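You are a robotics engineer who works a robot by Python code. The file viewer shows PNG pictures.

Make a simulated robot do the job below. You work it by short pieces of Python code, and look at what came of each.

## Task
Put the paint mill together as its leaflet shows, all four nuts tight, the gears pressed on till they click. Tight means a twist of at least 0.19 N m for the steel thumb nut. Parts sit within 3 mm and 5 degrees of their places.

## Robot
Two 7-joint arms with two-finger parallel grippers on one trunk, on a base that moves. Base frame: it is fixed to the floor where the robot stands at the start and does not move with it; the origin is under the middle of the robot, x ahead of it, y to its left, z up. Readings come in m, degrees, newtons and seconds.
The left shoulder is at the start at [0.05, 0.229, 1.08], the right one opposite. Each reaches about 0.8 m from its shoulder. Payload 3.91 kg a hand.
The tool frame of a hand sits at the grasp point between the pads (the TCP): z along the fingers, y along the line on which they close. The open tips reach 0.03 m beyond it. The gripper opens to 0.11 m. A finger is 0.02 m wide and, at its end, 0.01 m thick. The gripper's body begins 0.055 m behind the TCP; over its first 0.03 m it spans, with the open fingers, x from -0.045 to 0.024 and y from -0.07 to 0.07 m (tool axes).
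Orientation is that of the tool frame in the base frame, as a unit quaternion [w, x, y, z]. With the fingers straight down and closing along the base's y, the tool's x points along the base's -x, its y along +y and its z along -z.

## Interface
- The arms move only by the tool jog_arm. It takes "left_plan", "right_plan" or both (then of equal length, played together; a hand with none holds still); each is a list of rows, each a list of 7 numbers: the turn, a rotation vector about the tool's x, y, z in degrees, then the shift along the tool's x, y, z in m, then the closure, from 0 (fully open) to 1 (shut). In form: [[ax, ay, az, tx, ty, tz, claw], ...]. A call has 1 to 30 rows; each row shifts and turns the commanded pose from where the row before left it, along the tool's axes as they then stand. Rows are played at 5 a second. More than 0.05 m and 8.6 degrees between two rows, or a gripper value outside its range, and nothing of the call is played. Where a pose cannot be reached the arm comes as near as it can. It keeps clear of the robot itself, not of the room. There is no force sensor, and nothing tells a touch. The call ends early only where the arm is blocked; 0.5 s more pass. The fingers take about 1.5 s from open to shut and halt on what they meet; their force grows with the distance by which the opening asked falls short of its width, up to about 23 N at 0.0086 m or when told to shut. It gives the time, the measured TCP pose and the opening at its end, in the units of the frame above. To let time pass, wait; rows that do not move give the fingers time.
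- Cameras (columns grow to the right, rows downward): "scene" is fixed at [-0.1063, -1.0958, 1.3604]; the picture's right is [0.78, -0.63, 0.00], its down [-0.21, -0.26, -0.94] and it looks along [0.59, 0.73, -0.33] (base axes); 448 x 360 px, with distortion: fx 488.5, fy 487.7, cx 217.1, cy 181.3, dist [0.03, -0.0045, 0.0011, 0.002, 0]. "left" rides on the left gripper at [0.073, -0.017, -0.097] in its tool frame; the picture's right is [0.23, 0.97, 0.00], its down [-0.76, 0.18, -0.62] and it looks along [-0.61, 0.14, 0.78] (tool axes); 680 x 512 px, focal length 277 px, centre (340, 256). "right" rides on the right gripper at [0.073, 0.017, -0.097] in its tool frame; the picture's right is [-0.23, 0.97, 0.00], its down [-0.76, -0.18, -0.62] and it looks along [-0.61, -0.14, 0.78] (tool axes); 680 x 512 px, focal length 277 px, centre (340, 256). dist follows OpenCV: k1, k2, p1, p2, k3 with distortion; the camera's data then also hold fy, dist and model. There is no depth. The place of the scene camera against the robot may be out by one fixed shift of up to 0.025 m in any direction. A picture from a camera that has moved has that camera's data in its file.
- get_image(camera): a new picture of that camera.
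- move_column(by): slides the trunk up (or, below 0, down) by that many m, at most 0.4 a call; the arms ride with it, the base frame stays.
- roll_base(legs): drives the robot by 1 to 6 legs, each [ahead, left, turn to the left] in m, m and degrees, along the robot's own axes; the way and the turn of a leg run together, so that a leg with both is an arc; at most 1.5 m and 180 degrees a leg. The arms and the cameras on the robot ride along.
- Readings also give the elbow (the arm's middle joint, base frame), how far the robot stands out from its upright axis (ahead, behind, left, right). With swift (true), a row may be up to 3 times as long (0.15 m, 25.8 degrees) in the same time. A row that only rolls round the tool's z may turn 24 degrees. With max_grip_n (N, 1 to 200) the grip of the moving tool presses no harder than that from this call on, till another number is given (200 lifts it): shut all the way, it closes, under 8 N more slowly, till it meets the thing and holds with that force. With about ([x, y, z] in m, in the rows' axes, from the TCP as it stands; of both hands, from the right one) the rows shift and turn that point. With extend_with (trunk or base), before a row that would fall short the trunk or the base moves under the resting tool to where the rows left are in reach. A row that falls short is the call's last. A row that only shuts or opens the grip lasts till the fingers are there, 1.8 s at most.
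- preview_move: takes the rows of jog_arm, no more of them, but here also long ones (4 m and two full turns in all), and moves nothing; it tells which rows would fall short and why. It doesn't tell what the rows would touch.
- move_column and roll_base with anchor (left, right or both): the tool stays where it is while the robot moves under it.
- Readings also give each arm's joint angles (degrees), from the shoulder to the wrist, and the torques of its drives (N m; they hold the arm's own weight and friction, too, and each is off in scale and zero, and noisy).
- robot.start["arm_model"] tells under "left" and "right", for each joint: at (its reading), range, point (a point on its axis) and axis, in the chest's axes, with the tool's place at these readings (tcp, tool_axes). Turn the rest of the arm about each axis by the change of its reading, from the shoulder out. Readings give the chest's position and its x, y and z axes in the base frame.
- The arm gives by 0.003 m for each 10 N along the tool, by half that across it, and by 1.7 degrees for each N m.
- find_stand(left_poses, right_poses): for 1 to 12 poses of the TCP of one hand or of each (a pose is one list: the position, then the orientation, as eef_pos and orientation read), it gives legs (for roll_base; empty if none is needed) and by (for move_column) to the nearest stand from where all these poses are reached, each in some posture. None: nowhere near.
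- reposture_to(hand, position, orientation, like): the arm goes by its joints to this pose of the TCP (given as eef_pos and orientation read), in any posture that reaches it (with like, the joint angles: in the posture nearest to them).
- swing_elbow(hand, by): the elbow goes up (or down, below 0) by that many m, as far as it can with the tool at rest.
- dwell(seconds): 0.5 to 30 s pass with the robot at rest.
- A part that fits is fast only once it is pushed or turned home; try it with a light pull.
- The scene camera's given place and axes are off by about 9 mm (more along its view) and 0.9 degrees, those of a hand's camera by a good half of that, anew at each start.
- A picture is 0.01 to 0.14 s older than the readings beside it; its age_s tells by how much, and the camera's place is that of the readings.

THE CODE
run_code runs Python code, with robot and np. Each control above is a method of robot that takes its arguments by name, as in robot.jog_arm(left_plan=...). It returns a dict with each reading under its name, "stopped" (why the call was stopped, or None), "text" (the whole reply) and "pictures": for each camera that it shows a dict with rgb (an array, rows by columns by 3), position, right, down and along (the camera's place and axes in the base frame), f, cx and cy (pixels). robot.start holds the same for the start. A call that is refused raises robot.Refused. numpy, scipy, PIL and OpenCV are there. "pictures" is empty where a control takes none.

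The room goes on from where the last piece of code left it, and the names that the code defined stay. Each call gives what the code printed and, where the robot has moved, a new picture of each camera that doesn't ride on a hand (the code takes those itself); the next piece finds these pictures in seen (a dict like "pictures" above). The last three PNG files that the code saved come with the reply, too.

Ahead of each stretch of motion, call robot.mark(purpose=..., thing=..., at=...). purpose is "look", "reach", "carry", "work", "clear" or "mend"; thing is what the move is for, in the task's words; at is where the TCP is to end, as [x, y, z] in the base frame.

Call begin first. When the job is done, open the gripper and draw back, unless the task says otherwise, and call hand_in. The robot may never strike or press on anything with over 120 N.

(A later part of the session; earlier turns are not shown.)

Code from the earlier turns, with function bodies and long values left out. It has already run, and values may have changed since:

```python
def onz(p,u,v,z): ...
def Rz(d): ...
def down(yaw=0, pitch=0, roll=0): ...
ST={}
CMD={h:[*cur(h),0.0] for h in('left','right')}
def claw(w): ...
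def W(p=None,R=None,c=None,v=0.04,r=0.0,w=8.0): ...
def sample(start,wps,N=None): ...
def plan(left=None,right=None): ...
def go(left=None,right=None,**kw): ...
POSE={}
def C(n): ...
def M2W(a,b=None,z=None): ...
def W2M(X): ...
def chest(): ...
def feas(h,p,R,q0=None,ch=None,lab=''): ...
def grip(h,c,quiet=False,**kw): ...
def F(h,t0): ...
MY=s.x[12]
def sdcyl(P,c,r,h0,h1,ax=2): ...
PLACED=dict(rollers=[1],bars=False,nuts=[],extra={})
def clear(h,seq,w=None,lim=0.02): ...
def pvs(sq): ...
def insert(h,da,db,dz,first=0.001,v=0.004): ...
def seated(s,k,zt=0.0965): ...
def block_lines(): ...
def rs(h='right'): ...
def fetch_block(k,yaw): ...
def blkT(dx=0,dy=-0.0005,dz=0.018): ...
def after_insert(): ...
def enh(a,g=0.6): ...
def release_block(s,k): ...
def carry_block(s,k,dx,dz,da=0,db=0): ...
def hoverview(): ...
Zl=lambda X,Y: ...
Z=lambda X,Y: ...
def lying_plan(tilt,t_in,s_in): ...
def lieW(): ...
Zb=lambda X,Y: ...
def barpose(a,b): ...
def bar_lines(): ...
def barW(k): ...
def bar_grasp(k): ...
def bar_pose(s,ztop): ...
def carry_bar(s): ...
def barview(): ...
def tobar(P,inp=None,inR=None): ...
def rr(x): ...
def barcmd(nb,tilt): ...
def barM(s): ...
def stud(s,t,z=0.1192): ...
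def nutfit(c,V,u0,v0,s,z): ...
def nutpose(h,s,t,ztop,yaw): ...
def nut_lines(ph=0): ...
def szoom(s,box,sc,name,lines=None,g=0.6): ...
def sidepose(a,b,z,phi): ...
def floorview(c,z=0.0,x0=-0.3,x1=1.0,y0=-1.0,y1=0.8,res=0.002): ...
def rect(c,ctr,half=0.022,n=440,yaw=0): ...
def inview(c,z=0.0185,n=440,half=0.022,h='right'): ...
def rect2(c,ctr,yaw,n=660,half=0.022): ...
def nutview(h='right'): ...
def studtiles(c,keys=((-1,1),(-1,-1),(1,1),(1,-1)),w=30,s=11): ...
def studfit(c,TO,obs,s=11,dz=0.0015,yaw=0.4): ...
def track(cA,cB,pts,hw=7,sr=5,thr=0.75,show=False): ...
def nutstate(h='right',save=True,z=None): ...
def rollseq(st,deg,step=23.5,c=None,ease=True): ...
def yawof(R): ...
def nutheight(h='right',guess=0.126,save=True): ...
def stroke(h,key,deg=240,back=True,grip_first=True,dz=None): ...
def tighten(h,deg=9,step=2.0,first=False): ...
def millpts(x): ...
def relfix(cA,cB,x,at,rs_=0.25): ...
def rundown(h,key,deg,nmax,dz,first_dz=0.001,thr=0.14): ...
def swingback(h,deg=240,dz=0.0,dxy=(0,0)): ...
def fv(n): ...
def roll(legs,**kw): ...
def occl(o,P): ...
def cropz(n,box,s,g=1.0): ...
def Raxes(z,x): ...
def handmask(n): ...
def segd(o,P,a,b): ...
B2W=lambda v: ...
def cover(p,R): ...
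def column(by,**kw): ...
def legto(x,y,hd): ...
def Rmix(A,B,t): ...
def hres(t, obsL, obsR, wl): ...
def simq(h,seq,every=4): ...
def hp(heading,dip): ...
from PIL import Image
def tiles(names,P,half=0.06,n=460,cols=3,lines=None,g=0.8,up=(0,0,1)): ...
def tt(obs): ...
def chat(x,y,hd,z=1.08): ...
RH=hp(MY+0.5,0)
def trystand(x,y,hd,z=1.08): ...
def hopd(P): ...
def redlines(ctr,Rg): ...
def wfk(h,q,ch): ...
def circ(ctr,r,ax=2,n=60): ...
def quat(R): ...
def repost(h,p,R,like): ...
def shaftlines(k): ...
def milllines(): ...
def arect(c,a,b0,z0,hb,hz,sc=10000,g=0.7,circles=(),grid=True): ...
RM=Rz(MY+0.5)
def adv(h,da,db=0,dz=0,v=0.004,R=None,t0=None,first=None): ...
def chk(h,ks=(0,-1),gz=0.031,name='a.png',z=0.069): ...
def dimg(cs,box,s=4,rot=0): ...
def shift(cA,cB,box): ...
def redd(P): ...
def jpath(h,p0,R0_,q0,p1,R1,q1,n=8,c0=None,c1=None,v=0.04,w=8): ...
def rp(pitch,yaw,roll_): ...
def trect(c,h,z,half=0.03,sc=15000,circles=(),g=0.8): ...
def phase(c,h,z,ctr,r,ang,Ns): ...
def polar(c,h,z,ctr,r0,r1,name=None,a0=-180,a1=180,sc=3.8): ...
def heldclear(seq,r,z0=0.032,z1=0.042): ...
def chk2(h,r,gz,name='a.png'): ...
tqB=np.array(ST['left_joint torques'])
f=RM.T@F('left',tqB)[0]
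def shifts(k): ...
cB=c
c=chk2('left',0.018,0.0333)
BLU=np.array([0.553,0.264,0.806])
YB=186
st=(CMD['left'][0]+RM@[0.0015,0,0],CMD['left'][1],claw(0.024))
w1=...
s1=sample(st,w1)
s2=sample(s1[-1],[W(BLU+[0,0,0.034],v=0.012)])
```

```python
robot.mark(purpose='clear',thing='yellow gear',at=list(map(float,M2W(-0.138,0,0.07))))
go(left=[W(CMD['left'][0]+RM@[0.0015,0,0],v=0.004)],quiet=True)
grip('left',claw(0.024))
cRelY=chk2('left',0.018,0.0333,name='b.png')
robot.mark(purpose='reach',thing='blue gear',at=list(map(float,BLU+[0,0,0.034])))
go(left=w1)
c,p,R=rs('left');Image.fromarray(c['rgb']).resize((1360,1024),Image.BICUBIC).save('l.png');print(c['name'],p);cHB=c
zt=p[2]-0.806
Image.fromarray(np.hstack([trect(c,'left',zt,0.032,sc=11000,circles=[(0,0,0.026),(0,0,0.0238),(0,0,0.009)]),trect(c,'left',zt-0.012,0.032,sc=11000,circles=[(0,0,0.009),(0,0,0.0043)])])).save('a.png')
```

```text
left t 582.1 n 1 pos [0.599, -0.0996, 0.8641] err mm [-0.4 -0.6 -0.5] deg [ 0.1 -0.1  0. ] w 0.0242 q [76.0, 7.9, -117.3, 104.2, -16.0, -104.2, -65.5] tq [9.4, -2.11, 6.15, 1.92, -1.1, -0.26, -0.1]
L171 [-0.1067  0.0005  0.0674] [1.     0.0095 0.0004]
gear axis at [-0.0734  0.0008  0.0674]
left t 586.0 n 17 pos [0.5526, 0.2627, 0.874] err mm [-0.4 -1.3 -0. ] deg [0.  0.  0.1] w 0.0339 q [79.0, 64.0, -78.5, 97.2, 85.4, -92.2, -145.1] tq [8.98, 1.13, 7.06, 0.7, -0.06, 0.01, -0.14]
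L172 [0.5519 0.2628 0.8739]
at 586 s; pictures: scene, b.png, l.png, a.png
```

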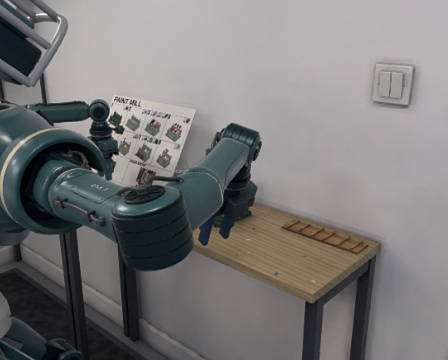

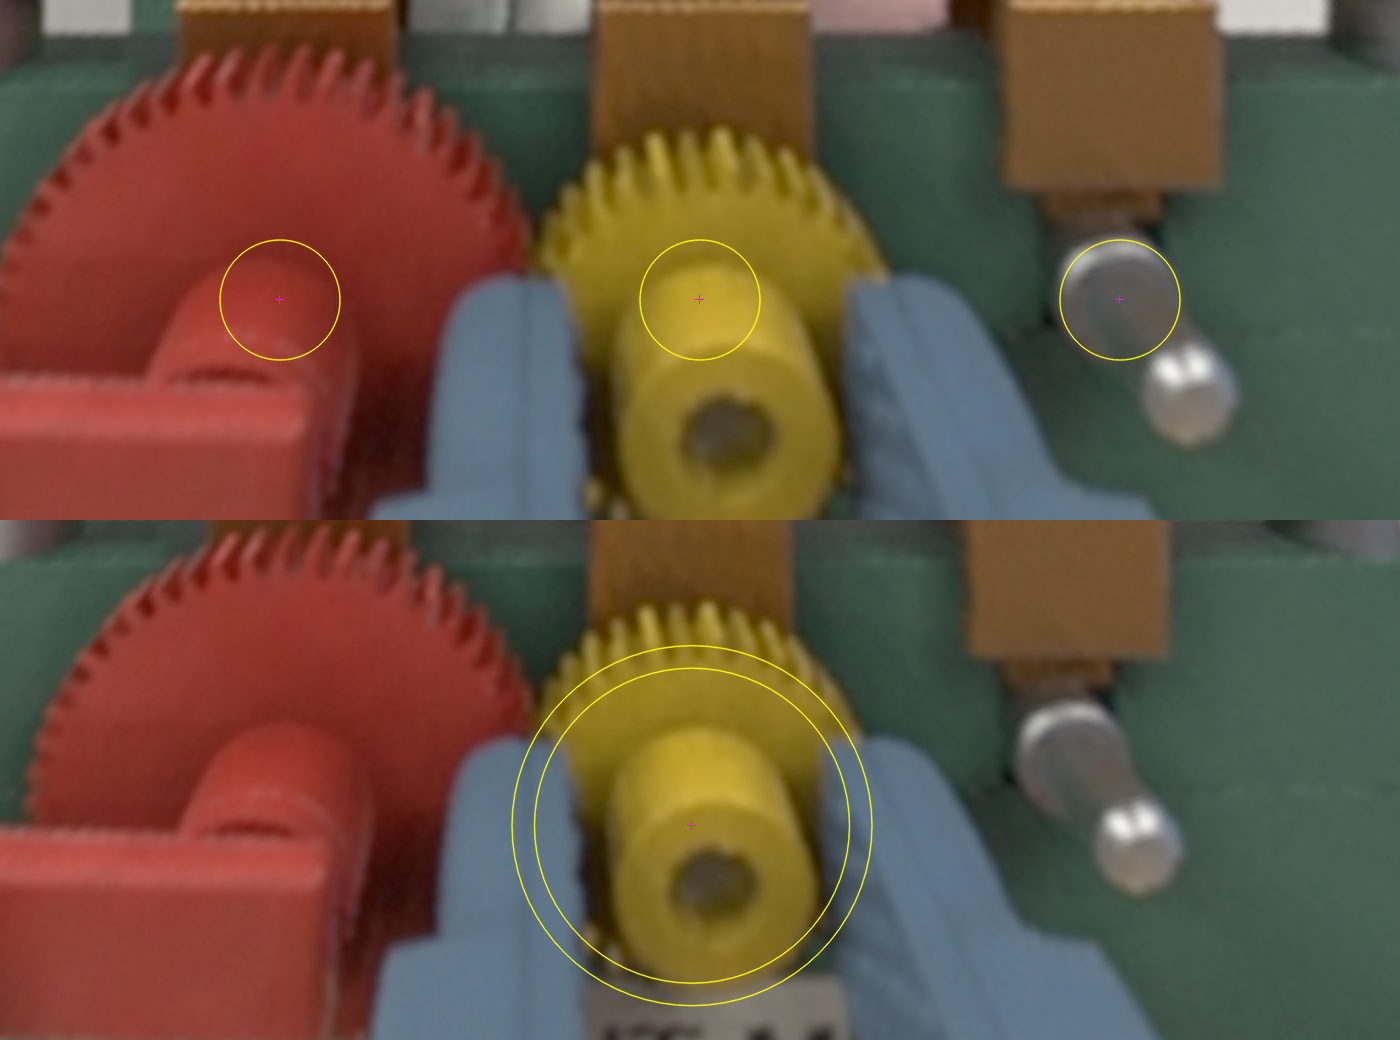

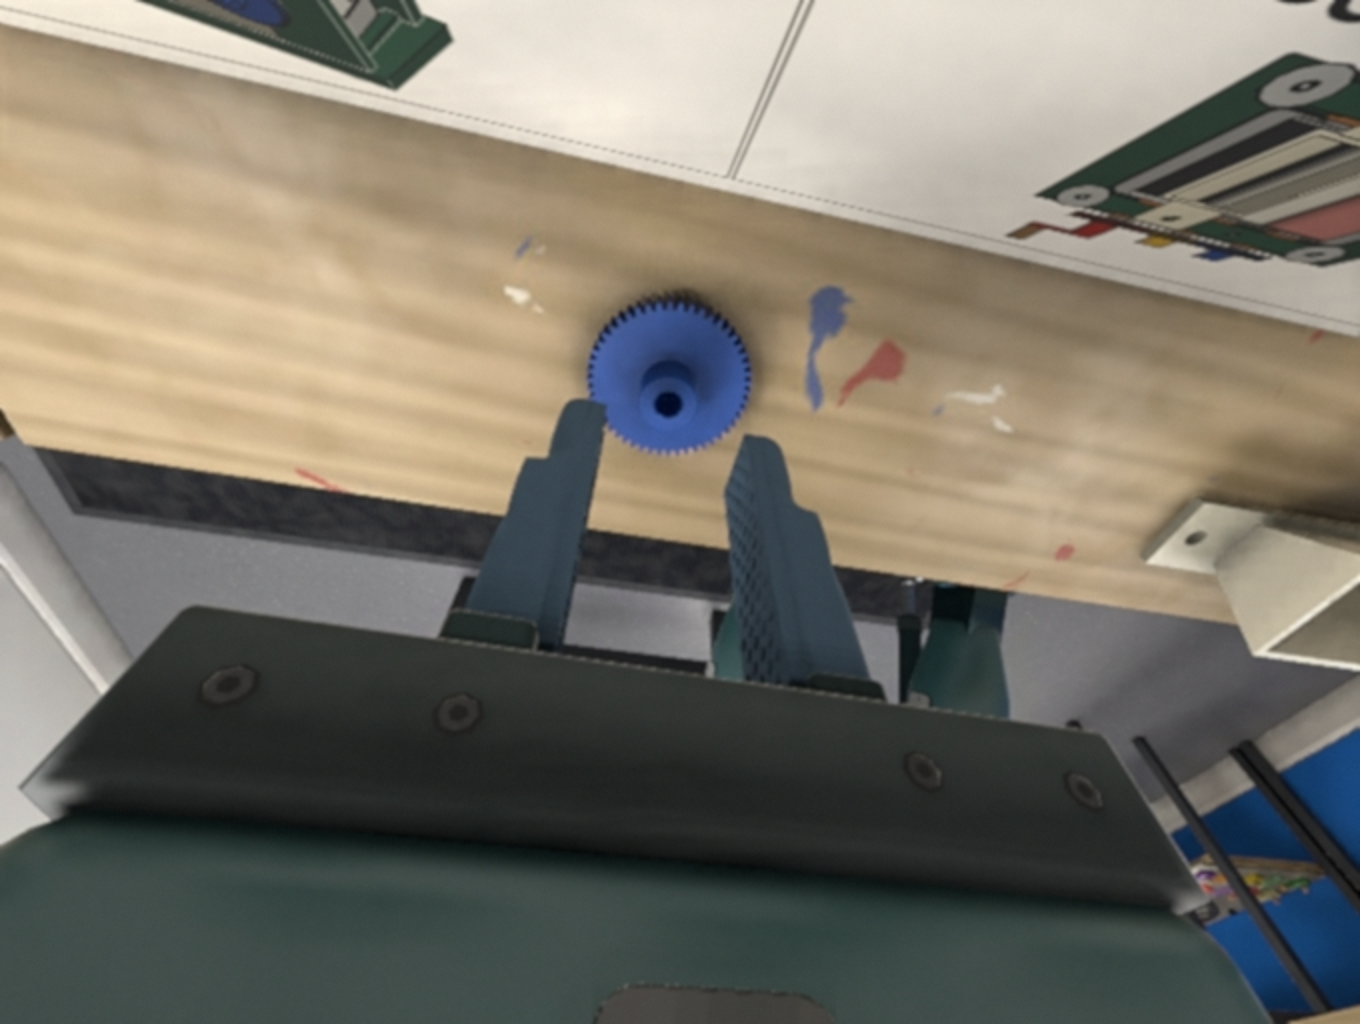

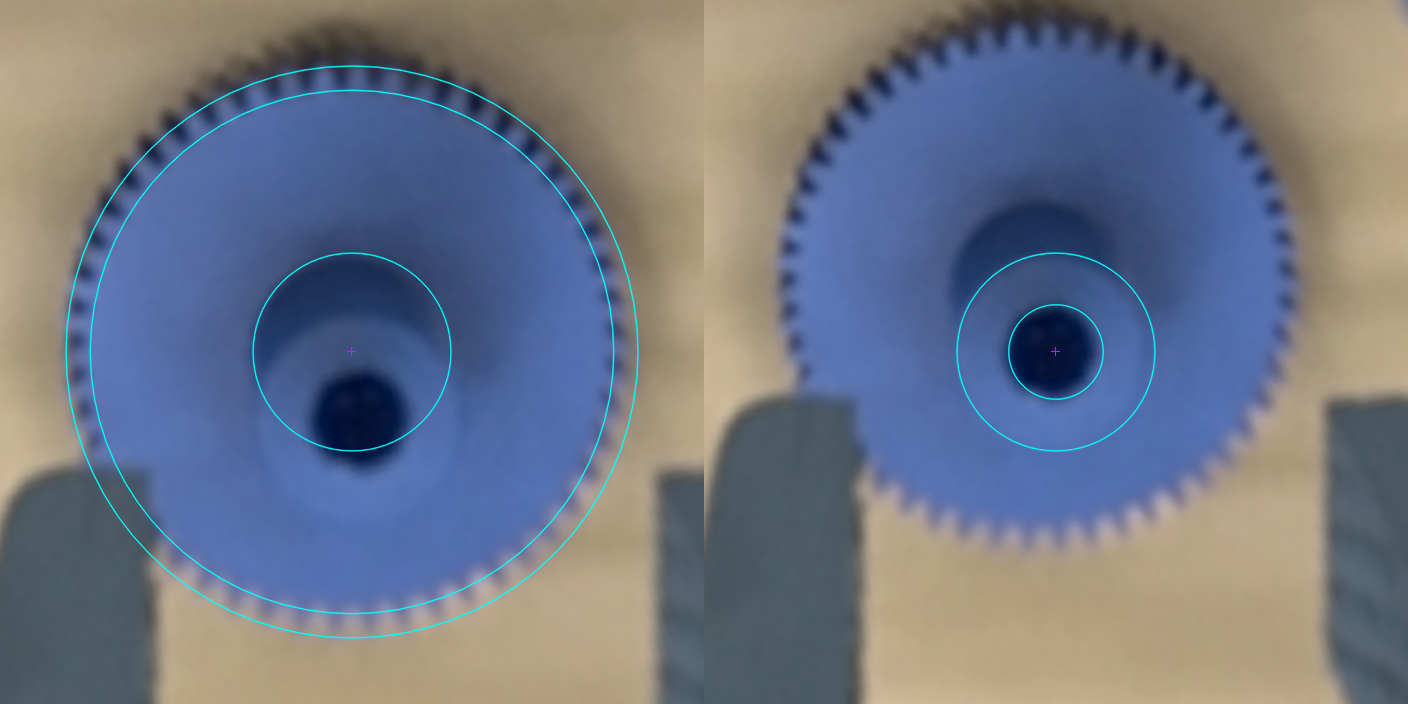

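```python
for ang in[(-100,100),(-100,-40),(40,100),(-40,40)]:
    print(ang);phase(cHB,'left',zt,(0.0002,-0.0004),[0.0243,0.0248],ang,[49,50,51] if ang[1]-ang[0]>150 else [50])
print('yellow as mounted');phase(cRelY,'left',0.034,(0.0005,0),[0.0163,0.0167],(-50,50),[34]);print((Rz(MY).T@POSE[cRelY['name']][1]).round(4))
```

```text
(-100, 100)
N 49 amp 9553 bright at 2.29 deg (of 7.35)
N 50 amp 10226 bright at 2.20 deg (of 7.20)
N 51 amp 7191 bright at 2.08 deg (of 7.06)
(-100, -40)
N 50 amp 3333 bright at 1.91 deg (of 7.20)
(40, 100)
N 50 amp 2816 bright at 2.76 deg (of 7.20)
(-40, 40)
N 50 amp 3976 bright at 2.21 deg (of 7.20)
yellow as mounted
N 34 amp 2693 bright at -2.29 deg (of 10.59)
[[-0.0004  0.0095  1.    ]
 [ 0.0001 -1.      0.0095]
 [ 1.      0.0001  0.0004]]
at 586 s; pictures: none, as the robot has not moved
```

```python
tgt=CMD['left'][0]+CMD['left'][1]@[0.0002,-0.0004,0];tgt[2]=0.840
tq0=np.array(ST['left_joint torques'])
go(left=[W(tgt+[0,0,0.008],down(183.1),c=claw(0.030),v=0.012),W(tgt,v=0.005)]);print(F('left',tq0))
c1,p,R=rs('left');print(p)
a1=trect(c1,'left',p[2]-0.806,0.032,sc=11000,circles=[(0,0,0.026),(0,0,0.0238),(0,0,0.009)])
Image.fromarray(np.hstack([a1,trect(c1,'left',p[2]-0.818,0.032,sc=11000,circles=[(0,0,0.009),(0,0,0.0043)])])).save('a.png')
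```

```text
left t 587.6 n 5 pos [0.5531, 0.2638, 0.8403] err mm [-0.1 -0.6  0.3] deg [ 0.1  0.2 -0. ] w 0.0301 q [75.2, 63.6, -79.7, 96.3, 83.2, -87.9, -148.5] tq [9.11, 1.08, 6.96, 1.54, 0.09, -0.01, -0.09]
(array([-2.0804, -1.414 ,  0.5724]), array([ 0.1414, -0.2787,  0.0442]))
[0.5532 0.2641 0.8396]
at 588 s; pictures: scene, a.png
```

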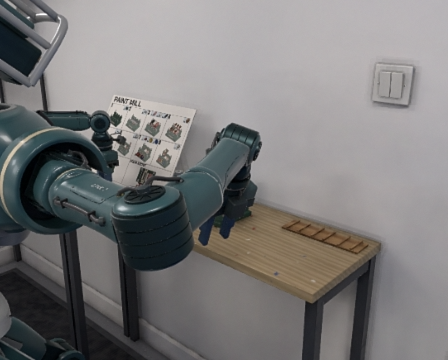

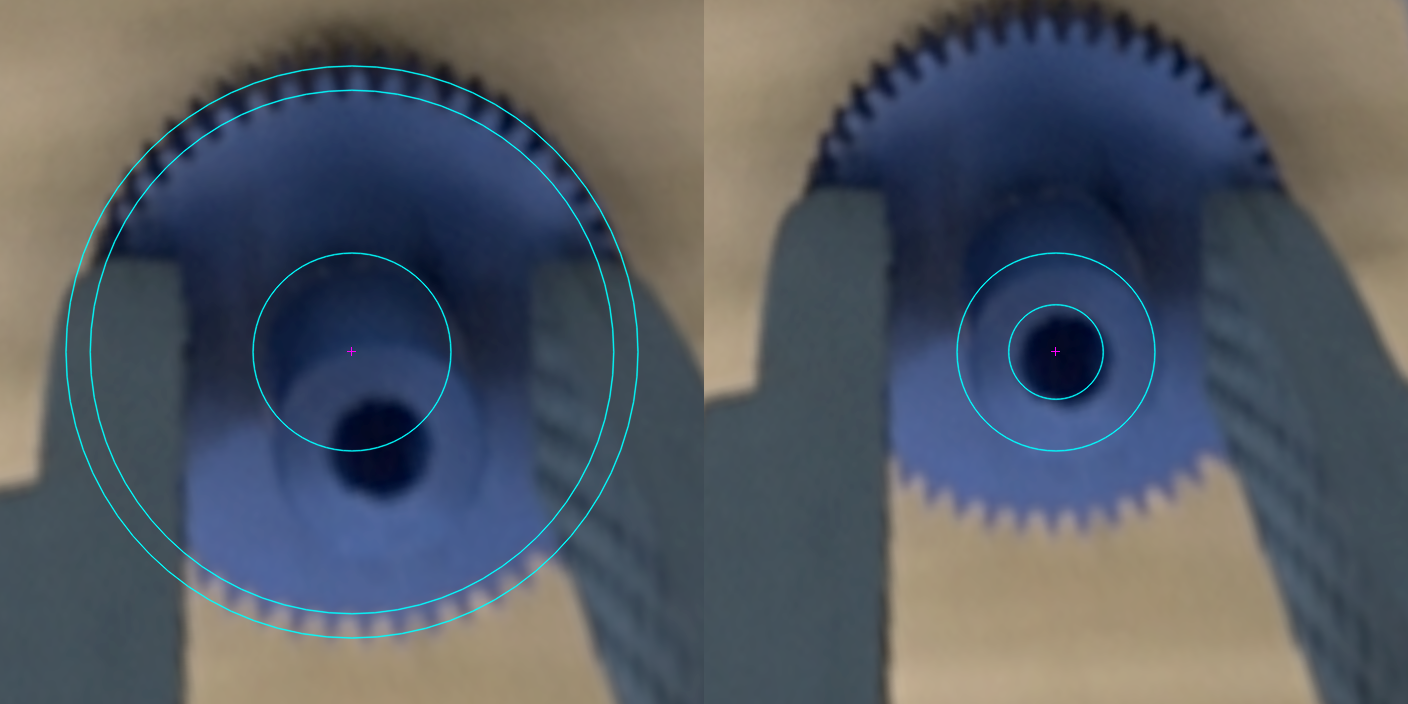

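```python
grip('left',1.0,max_grip_n=14)
c0,_,_=rs('left')
robot.mark(purpose='carry',thing='blue gear',at=list(map(float,M2W(-0.105,-0.042,0.068))))
go(left=[W(CMD['left'][0]+[0,0,0.008],v=0.005),W(CMD['left'][0]+[-0.002,-0.003,0.035],v=0.012)])
c,p,R=rs('left');print(c0['name'],c['name']);cBl=c
Image.fromarray(np.hstack([trect(k,'left',0.0336,0.032,sc=11000,circles=[(0,0,0.026),(0,0,0.0238),(0,0,0.009)]) for k in(c0,c)])).save('a.png')
phase(c0,'left',0.0336,(-0.0006,0),[0.0243,0.0248],(-55,55),[50])
del PLACED['extra']['blue']
w1=[W(BLU+[-0.006,-0.02,0.11],down(184),v=0.03,r=0.02),W(M2W(-0.155,0.16,0.135),rp(65,0,0),v=0.05,r=0.04),W(M2W(-0.152,0.02,0.125),rp(32,-3,0),v=0.045,r=0.03),W(M2W(-0.148,-0.036,0.083),rp(9,-2,0),v=0.04,r=0.012),W(M2W(-0.135,-0.042,0.0685),RH,v=0.012)]
sq=plan(left=w1);clear('left',sq['left'],w=0.017,lim=0.025);heldclear(sq['left'],0.026);simq('left',sq['left'],3);pvs(sq)
```

```text
left t 588.6 n 1 pos [0.5531, 0.2637, 0.8404] err mm [-0.1 -0.7  0.4] deg [ 0.1  0.2 -0. ] w 0.0163 q [75.2, 63.6, -79.7, 96.3, 83.2, -87.9, -148.5] tq [8.56, 1.25, 6.67, 1.53, 0.08, 0.02, -0.14]
left t 590.0 n 5 pos [0.5518, 0.2601, 0.8748] err mm [ 0.6 -1.3 -0.2] deg [-0.   0.1 -0. ] w 0.0163 q [78.3, 63.9, -77.5, 97.7, 85.1, -92.7, -147.6] tq [8.96, 1.33, 7.29, 1.32, 0.1, -0.06, -0.06]
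L174 L175
N 50 amp 6583 bright at -0.92 deg (of 7.20)
left 15 {'finger/roller': (0.0241, 14)}
held {'red': (0.0175, 8), 'yelM': (0.0118, 14), 'roller': (0.012, 14)}
left [  80.   64.  -77.   98.   86.  -94. -146.] [0.33 0.35 1.06] 
left [  83.   57.  -76.  117.   78.  -92. -121.] [0.36 0.32 1.06] 
left [ 83.  38. -82. 128.  53. -94. -95.] [0.43 0.25 1.05] 
left [  81.   18.  -96.  124.   21. -101.  -81.] [0.46 0.15 1.03] 
left [  76.    4. -113.  109.   -8. -107.  -70.] [0.46 0.07 1.  ] 
left [  74.   -0. -117.  101.  -14. -109.  -67.] [0.45 0.05 0.99] 
every row is in reach
at 590 s; pictures: scene, a.png
```

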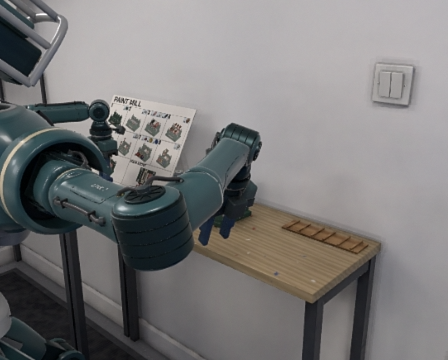

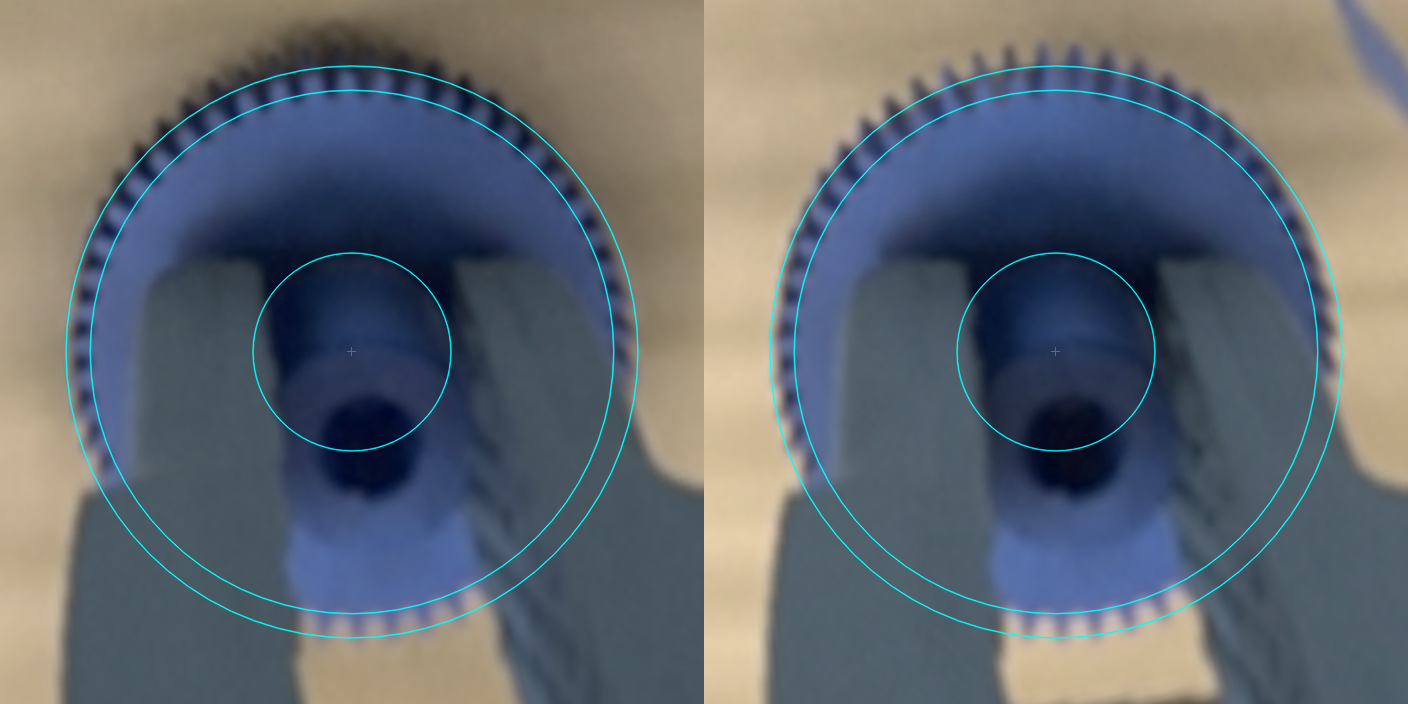

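```python
w1[-1]['p']=M2W(-0.133,-0.0419,0.0689)
go(left=w1)
c,p,R=rs('left');Image.fromarray(c['rgb']).resize((1360,1024),Image.BICUBIC).save('l.png')
c=chk2('left',0.026,0.0336)
```

```text
left t 593.6 n 15 pos [0.5751, -0.1447, 0.8646] err mm [-0.3 -1.7 -1.2] deg [ 0.2 -0.1 -0.2] w 0.0163 q [75.2, -0.8, -117.5, 101.2, -13.0, -109.3, -66.0] tq [8.94, -3.01, 6.07, 1.84, -1.2, -0.4, -0.11]
L177 [-0.1338 -0.0432  0.0679] [1.     0.006  0.0011]
gear axis at [-0.1002 -0.043   0.068 ]
at 594 s; pictures: scene, l.png, a.png
```

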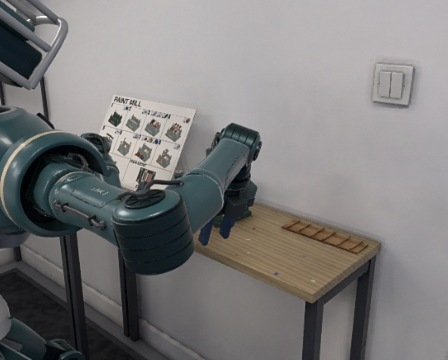

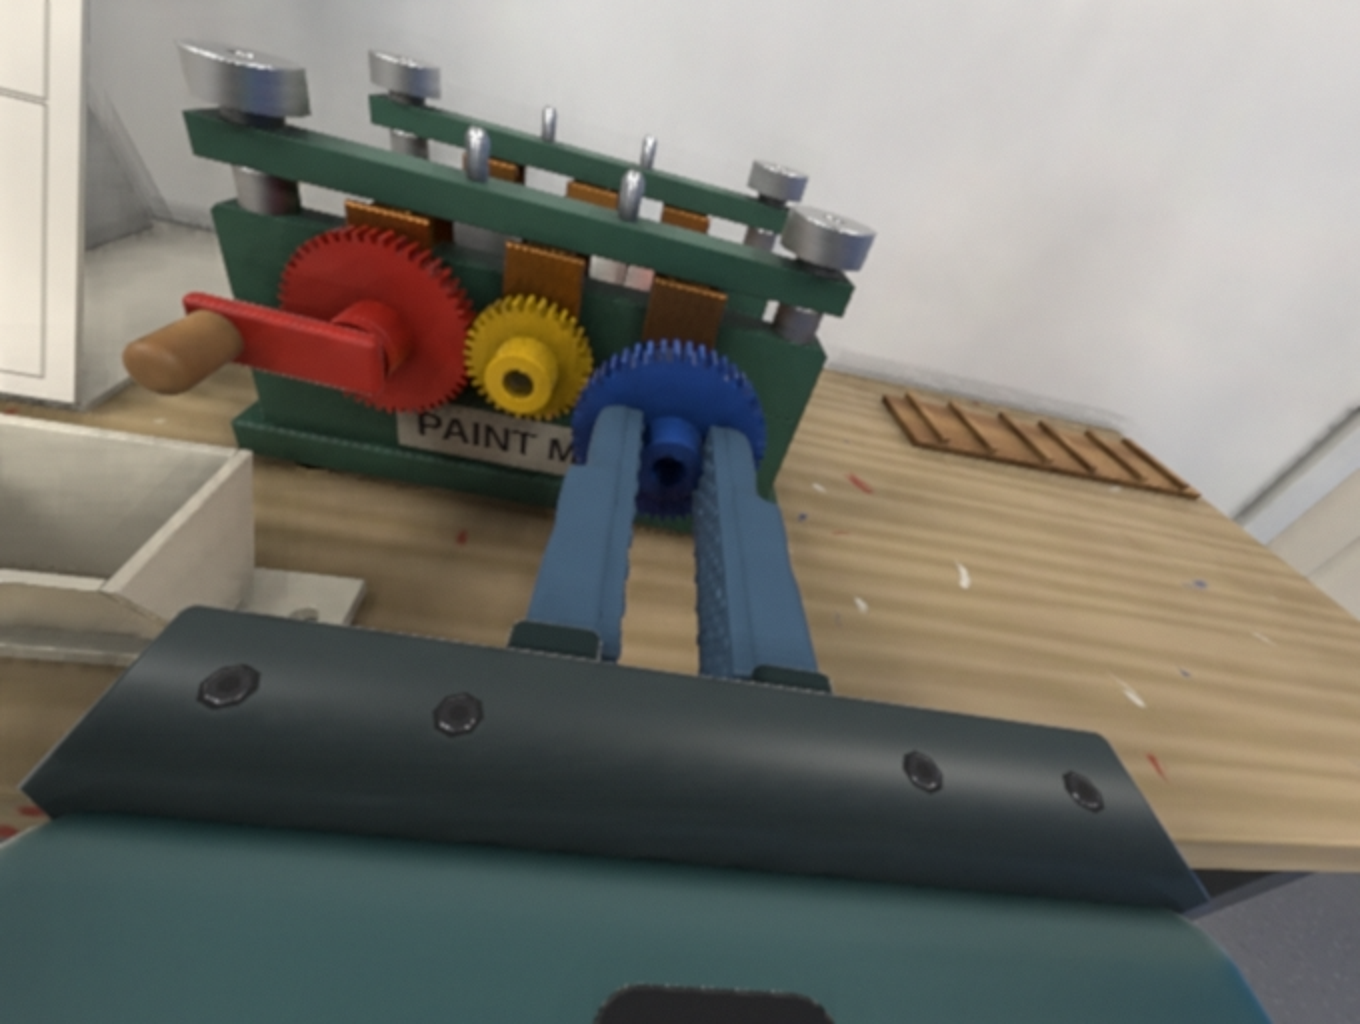

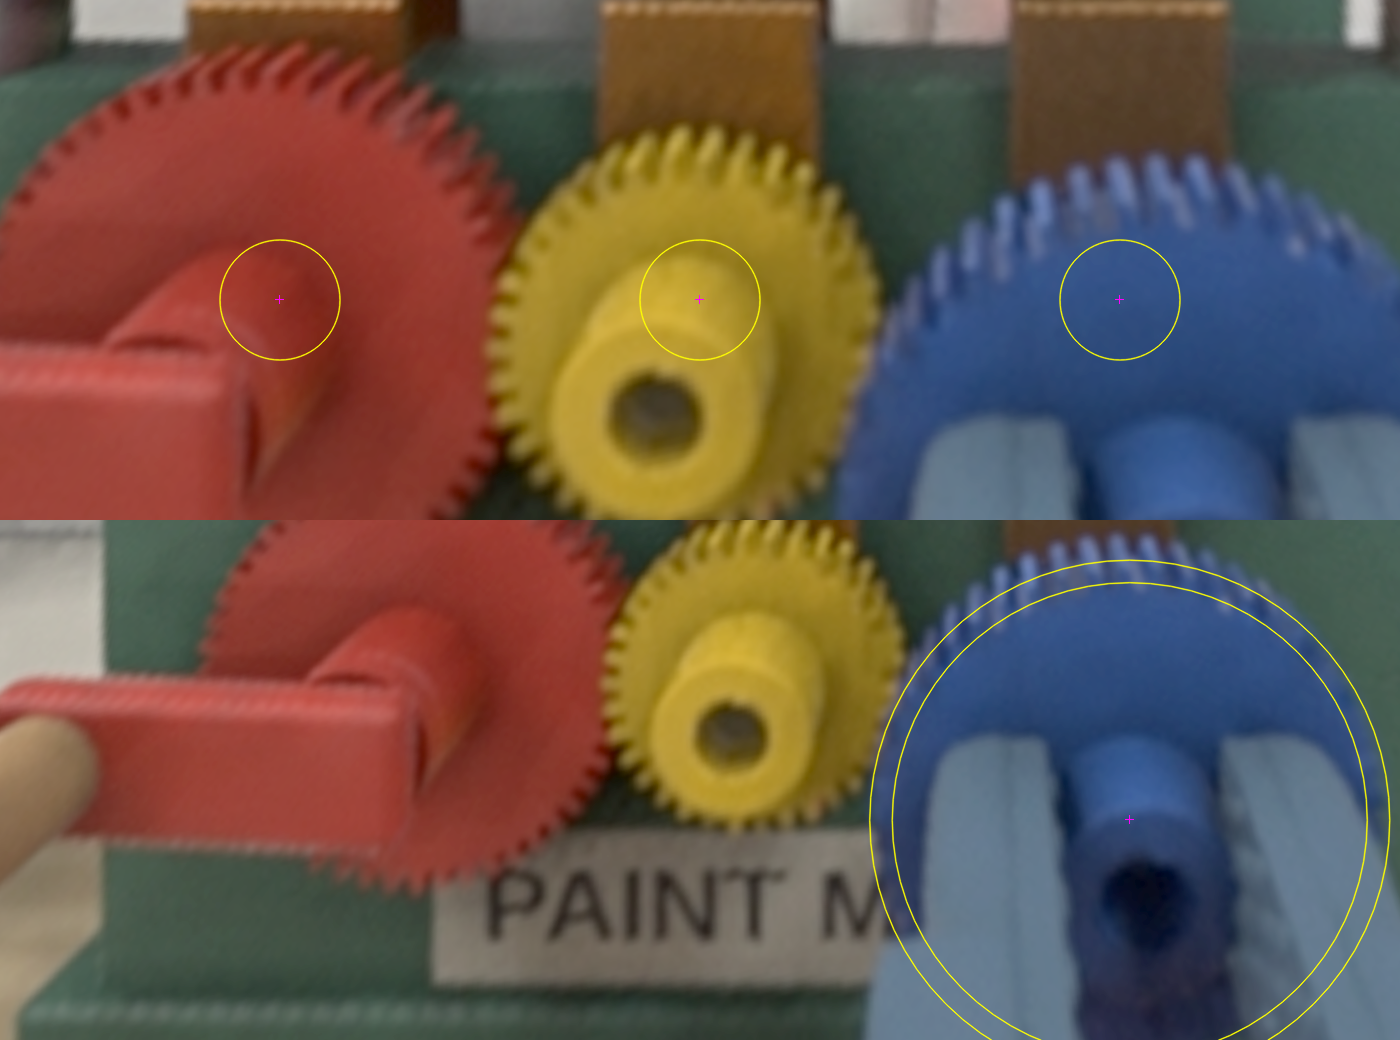

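```python
robot.mark(purpose='work',thing='blue gear',at=list(map(float,M2W(-0.1045,-0.042,0.069))))
adv('left',0.009,0.0005,0.0001,first=0.005)
tqA=np.array(ST['left_joint torques'])
adv('left',0.009,0,0,v=0.003,t0=tqA)
f=RM.T@F('left',tqA)[0]
if f[0]<5:
    adv('left',0.007,0,0,v=0.003,t0=tqA)
c=chk2('left',0.026,0.0336)
```

```text
left t 594.6 n 4 pos [0.5853, -0.1425, 0.8662] err mm [ 0.9 -0.7  0.3] deg [ 0.1 -0.1 -0.1] w 0.0163 q [75.7, -0.1, -117.1, 100.3, -12.8, -107.5, -66.0] tq [9.22, -2.51, 5.98, 1.96, -1.14, -0.31, -0.11]
force (mill axes) [0.6 0.9 0.2] [ 0.    0.12 -0.22] TCP [-0.1235 -0.0414  0.0689] cmd [-0.124  -0.0413  0.069 ]
left t 595.8 n 4 pos [0.594, -0.1418, 0.8656] err mm [ 0.7 -0.8 -0.3] deg [ 0.1  0.  -0.3] w 0.0163 q [75.9, 0.2, -116.9, 99.2, -12.7, -105.8, -65.8] tq [10.18, -0.5, 6.25, 0.77, -0.94, -0.63, -0.09]
force (mill axes) [3.7 2.1 0.6] [-0.02  0.17 -0.03] TCP [-0.1155 -0.0415  0.0688] cmd [-0.115  -0.0412  0.069 ]
left t 597.0 n 4 pos [0.5996, -0.1411, 0.8659] err mm [-0.7 -0.6 -0. ] deg [ 0.1 -0.1 -0.1] w 0.0163 q [76.1, 0.1, -117.3, 97.8, -12.4, -104.7, -65.1] tq [9.67, -0.82, 5.57, 1.63, -0.83, -0.65, -0.06]
force (mill axes) [0.9 3.5 0.1] [-0.04  0.15 -0.2 ] TCP [-0.1094 -0.0416  0.0692] cmd [-0.108  -0.0412  0.069 ]
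L178 [-0.1094 -0.0416  0.0692] [1.     0.006  0.0016]
gear axis at [-0.0758 -0.0414  0.0692]
at 597 s; pictures: scene, a.png
```

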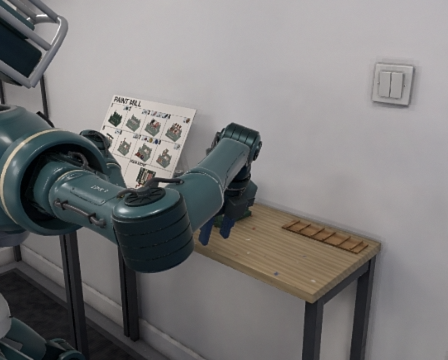

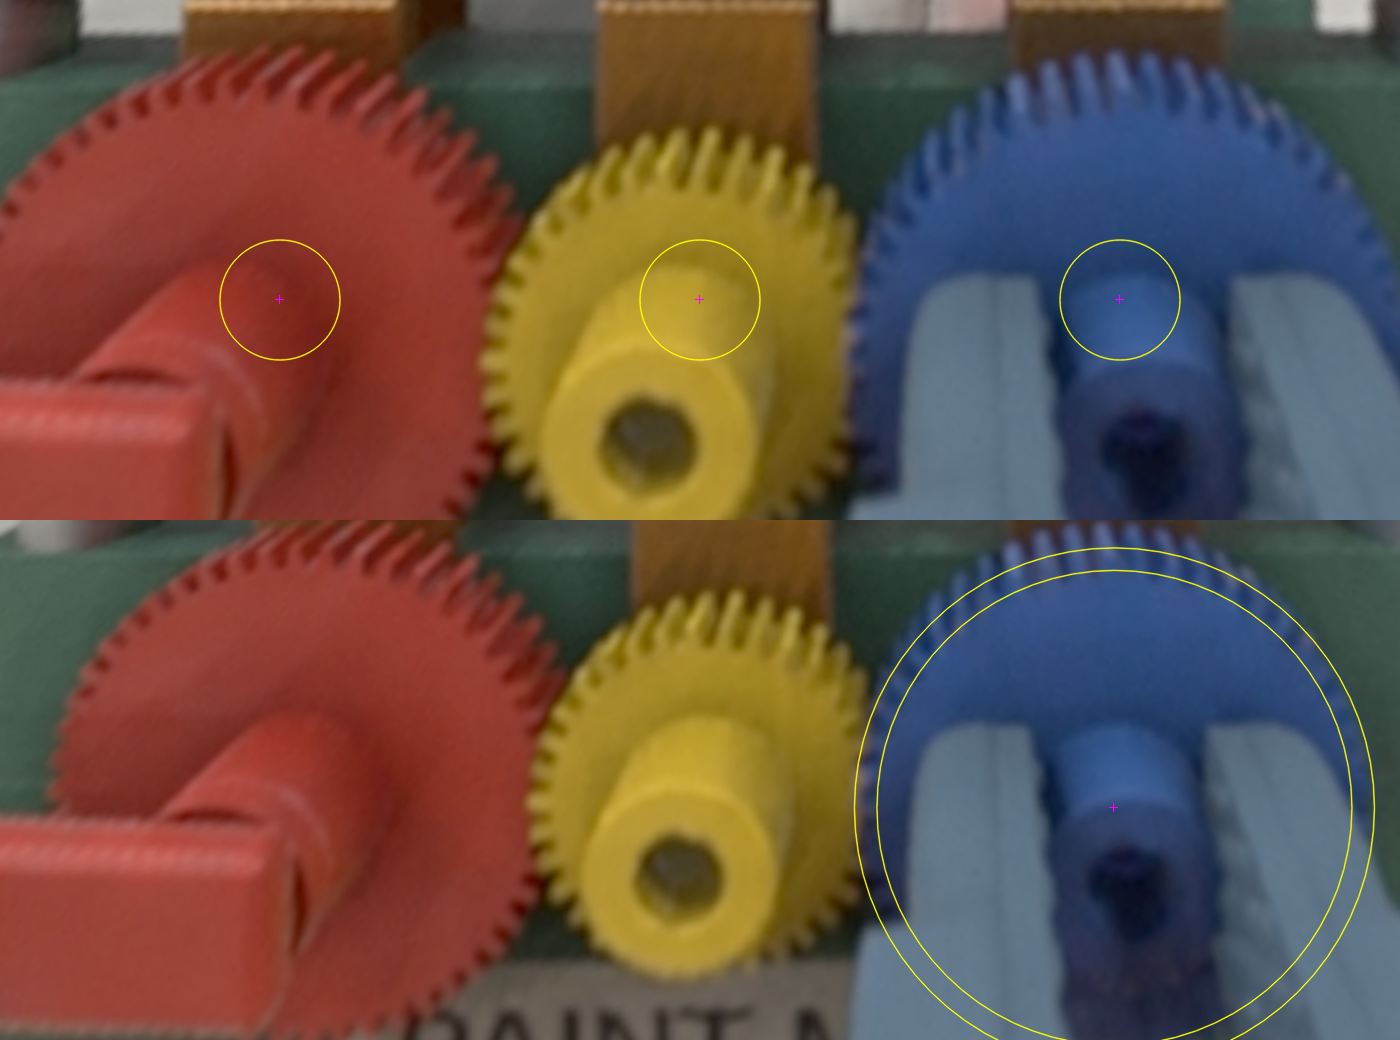

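```python
tqB=np.array(ST['left_joint torques'])
adv('left',0.008,-0.0003,0,v=0.003,t0=tqB);cB,_,_=rs('left')
f=RM.T@F('left',tqB)[0]
adv('left',float(np.clip((26-f[0])*0.0003,0.001,0.005)),0,0,v=0.002,t0=tqB)
c=chk2('left',0.026,0.0336)
def shifts(k): print('gear',shift(cB,k,(312,172,362,192)),'hub',shift(cB,k,(325,222,346,244)),'yel',shift(cB,k,(230,165,280,235)),'red',shift(cB,k,(110,130,200,200)))
shifts(c)
```

```text
left t 598.0 n 4 pos [0.6032, -0.1415, 0.8656] err mm [-5.1 -1.4 -0.3] deg [ 0.2  0.  -0.2] w 0.0163 q [76.2, 0.1, -117.2, 97.1, -12.2, -103.8, -65.1] tq [11.28, 1.55, 6.62, -2.26, -1.0, -0.12, -0.07]
force (mill axes) [13.8 -4.  -2.1] [ 0.   -0.27  0.21] TCP [-0.1055 -0.0419  0.0691] cmd [-0.1    -0.0414  0.069 ]
left t 598.7 n 2 pos [0.6048, -0.1431, 0.8662] err mm [-7.2 -3.3  0.3] deg [ 0.2  0.1 -0.3] w 0.0168 q [76.2, 0.1, -117.1, 96.7, -12.2, -103.4, -65.1] tq [11.73, 1.16, 6.93, -4.01, -0.91, -0.1, -0.06]
force (mill axes) [18.2 -7.6 -3.6] [-0.01 -0.46  0.85] TCP [-0.1035 -0.0431  0.0691] cmd [-0.0963 -0.0414  0.069 ]
L180 [-0.1035 -0.0431  0.0691] [ 1.      0.0038 -0.0013]
gear axis at [-0.0699 -0.043   0.069 ]
gear (np.float64(-1.2), np.float64(1.0), 0.85) hub (np.float64(0.2), np.float64(2.0), 0.98) yel (np.float64(-1.4), np.float64(1.4), 0.98) red (np.float64(-3.0), np.float64(1.4), 0.97)
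at 599 s; pictures: scene, a.png
```

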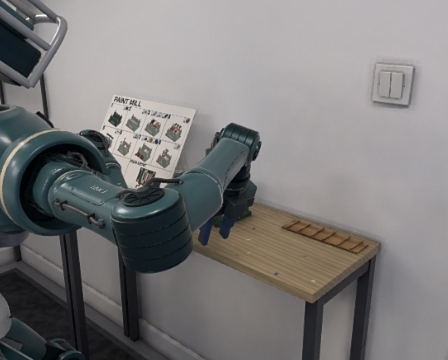

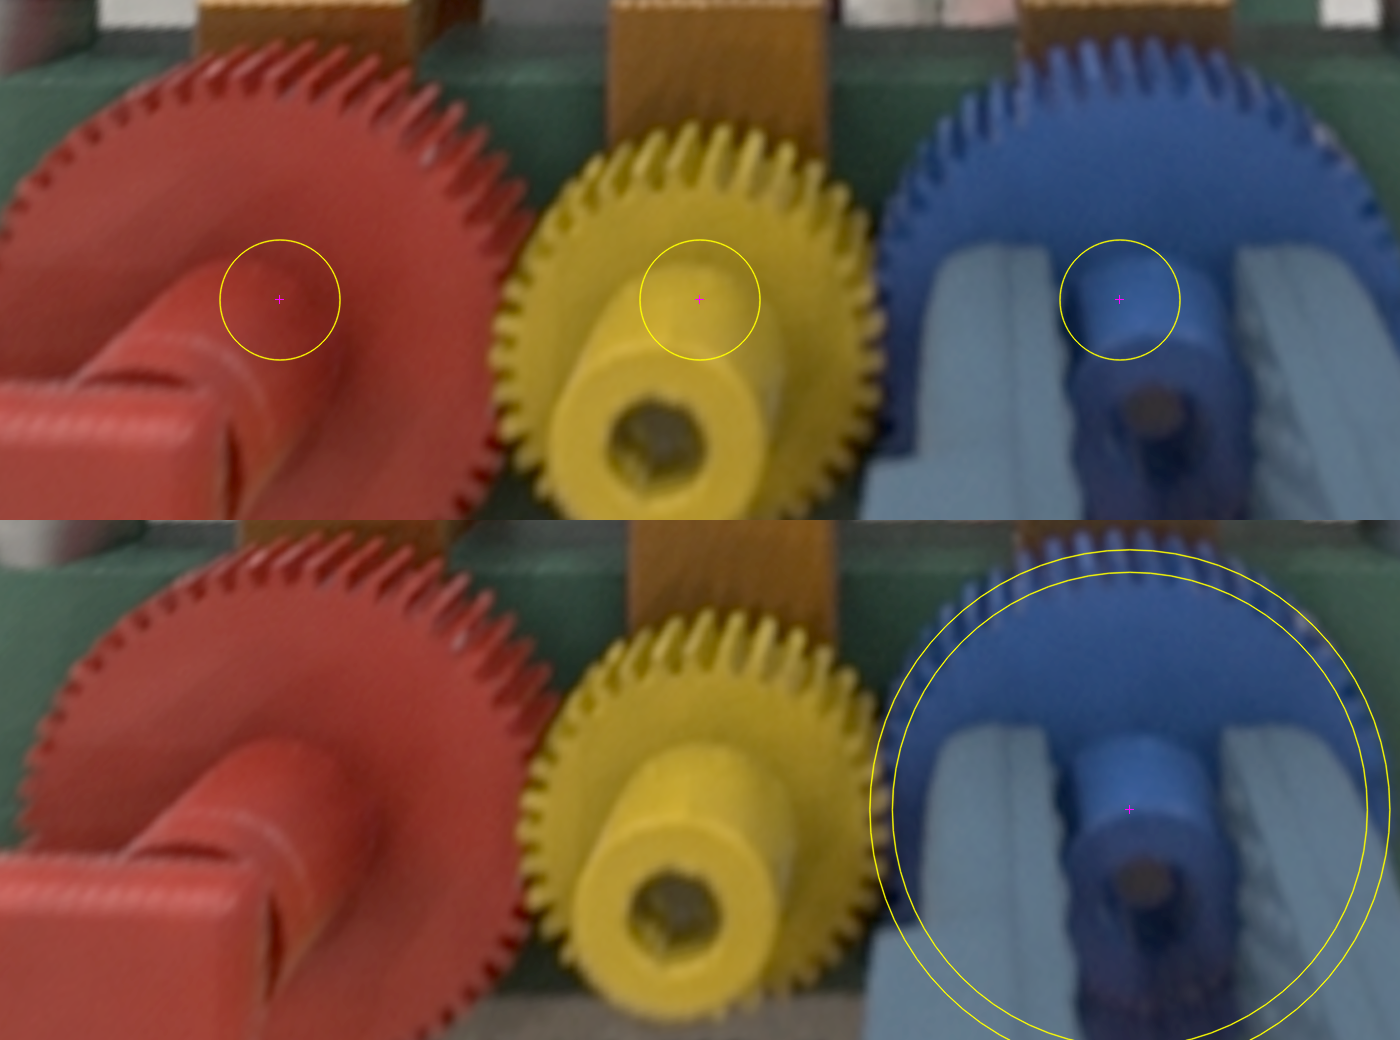

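```python
cB=c
adv('left',-0.0115,0,0,v=0.003,t0=tqB)
c=chk2('left',0.026,0.0336);shifts(c)
```

```text
left t 600.0 n 5 pos [0.6027, -0.14, 0.8668] err mm [2.2 0.8 0.9] deg [ 0.2 -0.1 -0.4] w 0.0164 q [76.1, 0.3, -117.1, 97.3, -12.5, -103.9, -65.2] tq [7.61, -2.61, 4.73, 3.38, -0.44, -0.98, -0.01]
force (mill axes) [-7.8  0.7 -1.2] [-0.05  0.    0.31] TCP [-0.1056 -0.0412  0.0689] cmd [-0.1078 -0.0415  0.069 ]
L181 [-0.1056 -0.0412  0.0689] [1.     0.0037 0.0015]
gear axis at [-0.072  -0.0411  0.069 ]
gear (np.float64(0.2), np.float64(0.0), 0.97) hub (np.float64(0.0), np.float64(0.0), 1.0) yel (np.float64(1.2), np.float64(-0.8), 0.99) red (np.float64(2.0), np.float64(-0.8), 0.97)
at 600 s; pictures: scene, a.png
```

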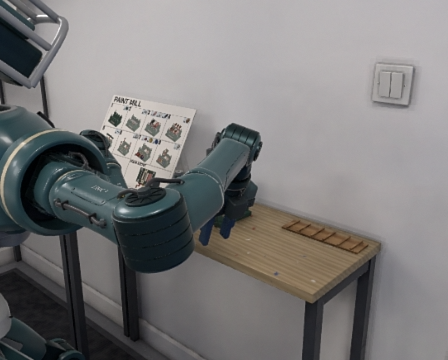

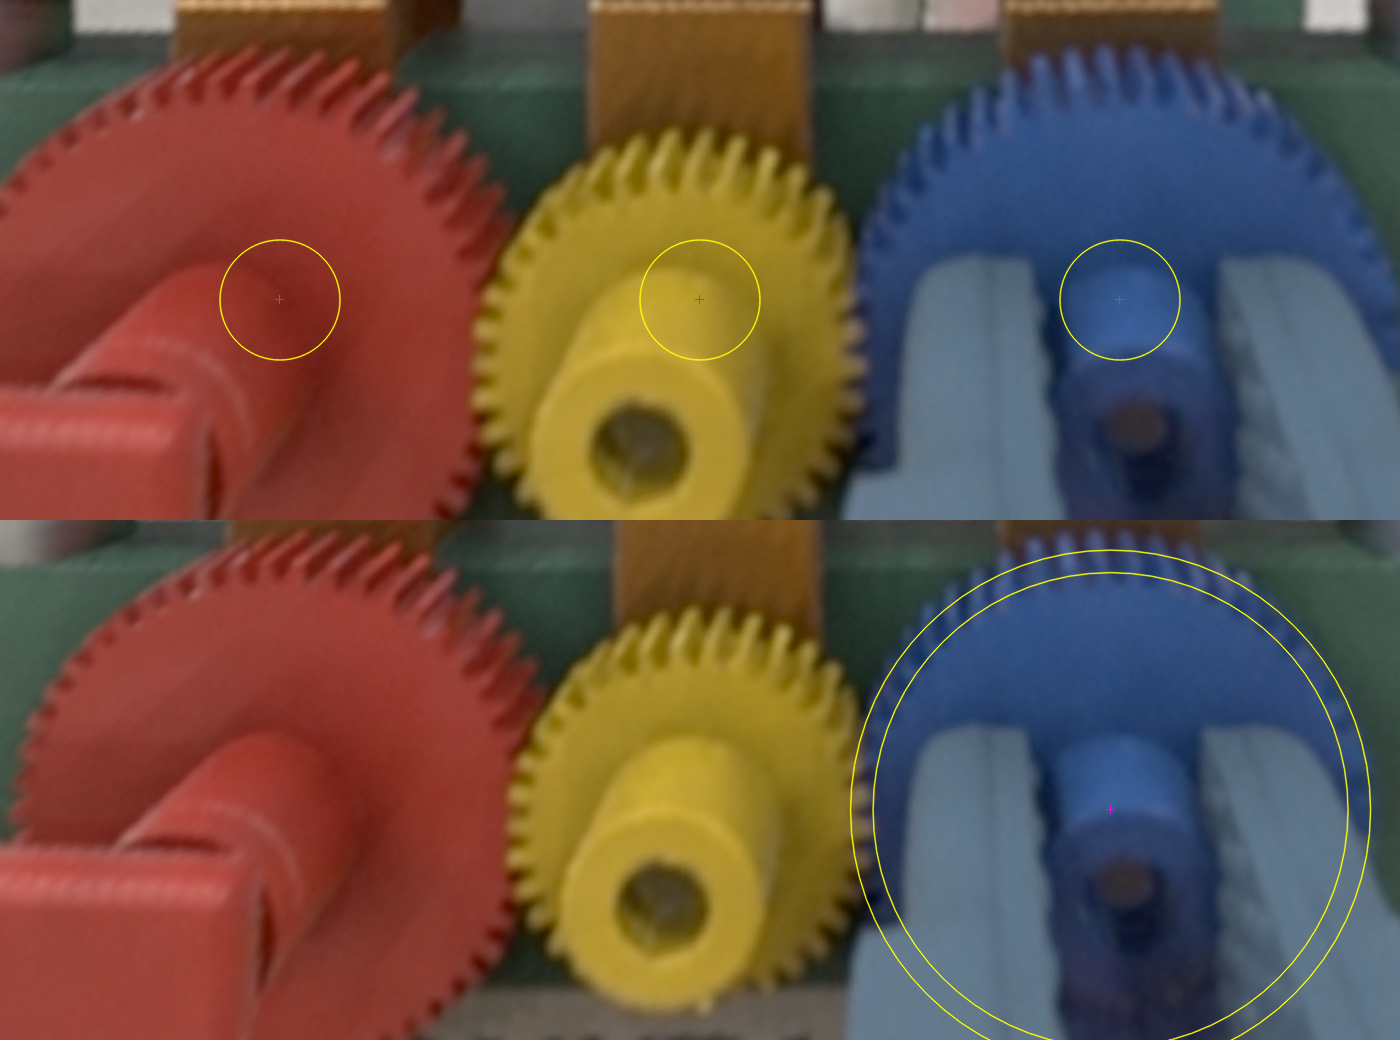

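```python
PLACED['extra']['bluM']=lambda P:np.minimum(sdcyl(W2M(P),[-0.042,0.0685],0.026,-0.072,-0.063,0),sdcyl(W2M(P),[-0.042,0.0685],0.0085,-0.084,-0.07,0))
HOP=np.array([0.5667,-0.0048,0.840])
q=feas('left',HOP+[0,0,0.01],down(188),[85,20,-85,85,80,-92,-125],lab='pick')
for z in(0.20,0.16):
    for dx in(0,0.05):
        ch=chest();feas('left',M2W(0,0.021,z),down(274.5),[95,-5,-92,30,95,-92,-50],(ch[0]+[dx,0,0],ch[1]),lab='place z %.2f base+%.2f'%(z,dx))
print(ST['chest position'],ST['robot x, y, heading'],ST['stands out'])
# leaflet panels 8 and the top view, from pictures already taken
a,TC=tiles(['L151'],onz(C('L151'),122,52,0.92),0.05,n=700,cols=1);b,_=tiles(['L151'],onz(C('L151'),45,142,0.85),0.05,n=700,cols=1)
Image.fromarray(np.hstack([a,b])).save('a.png')
```

```text
pick best margin 39 [  98.   26. -107.   96.   96.  -76. -107.] elbow [0.42 0.25 1.11] share ok 0.23
place z 0.20 base+0.00 best margin 18 [104.  -5. -98.  34. 105. -96. -50.] elbow [0.45 0.09 1.15] share ok 0.25
place z 0.20 base+0.05 best margin 27 [ 114.    4. -112.   60.  120.  -86.  -39.] elbow [0.48 0.13 1.2 ] share ok 0.2
place z 0.16 base+0.00 best margin 20 [100.  -3. -99.  39. 104. -92. -48.] elbow [0.45 0.1  1.13] share ok 0.26
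place z 0.16 base+0.05 best margin 29 [ 107.    6. -106.   63.  111.  -86.  -36.] elbow [0.49 0.15 1.16] share ok 0.2
[0.1124, -0.1207, 1.0784] [0.1121, -0.1166, 3.8] [0.52, 0.295, 0.295, 0.601]
at 600 s; pictures: a.png
```

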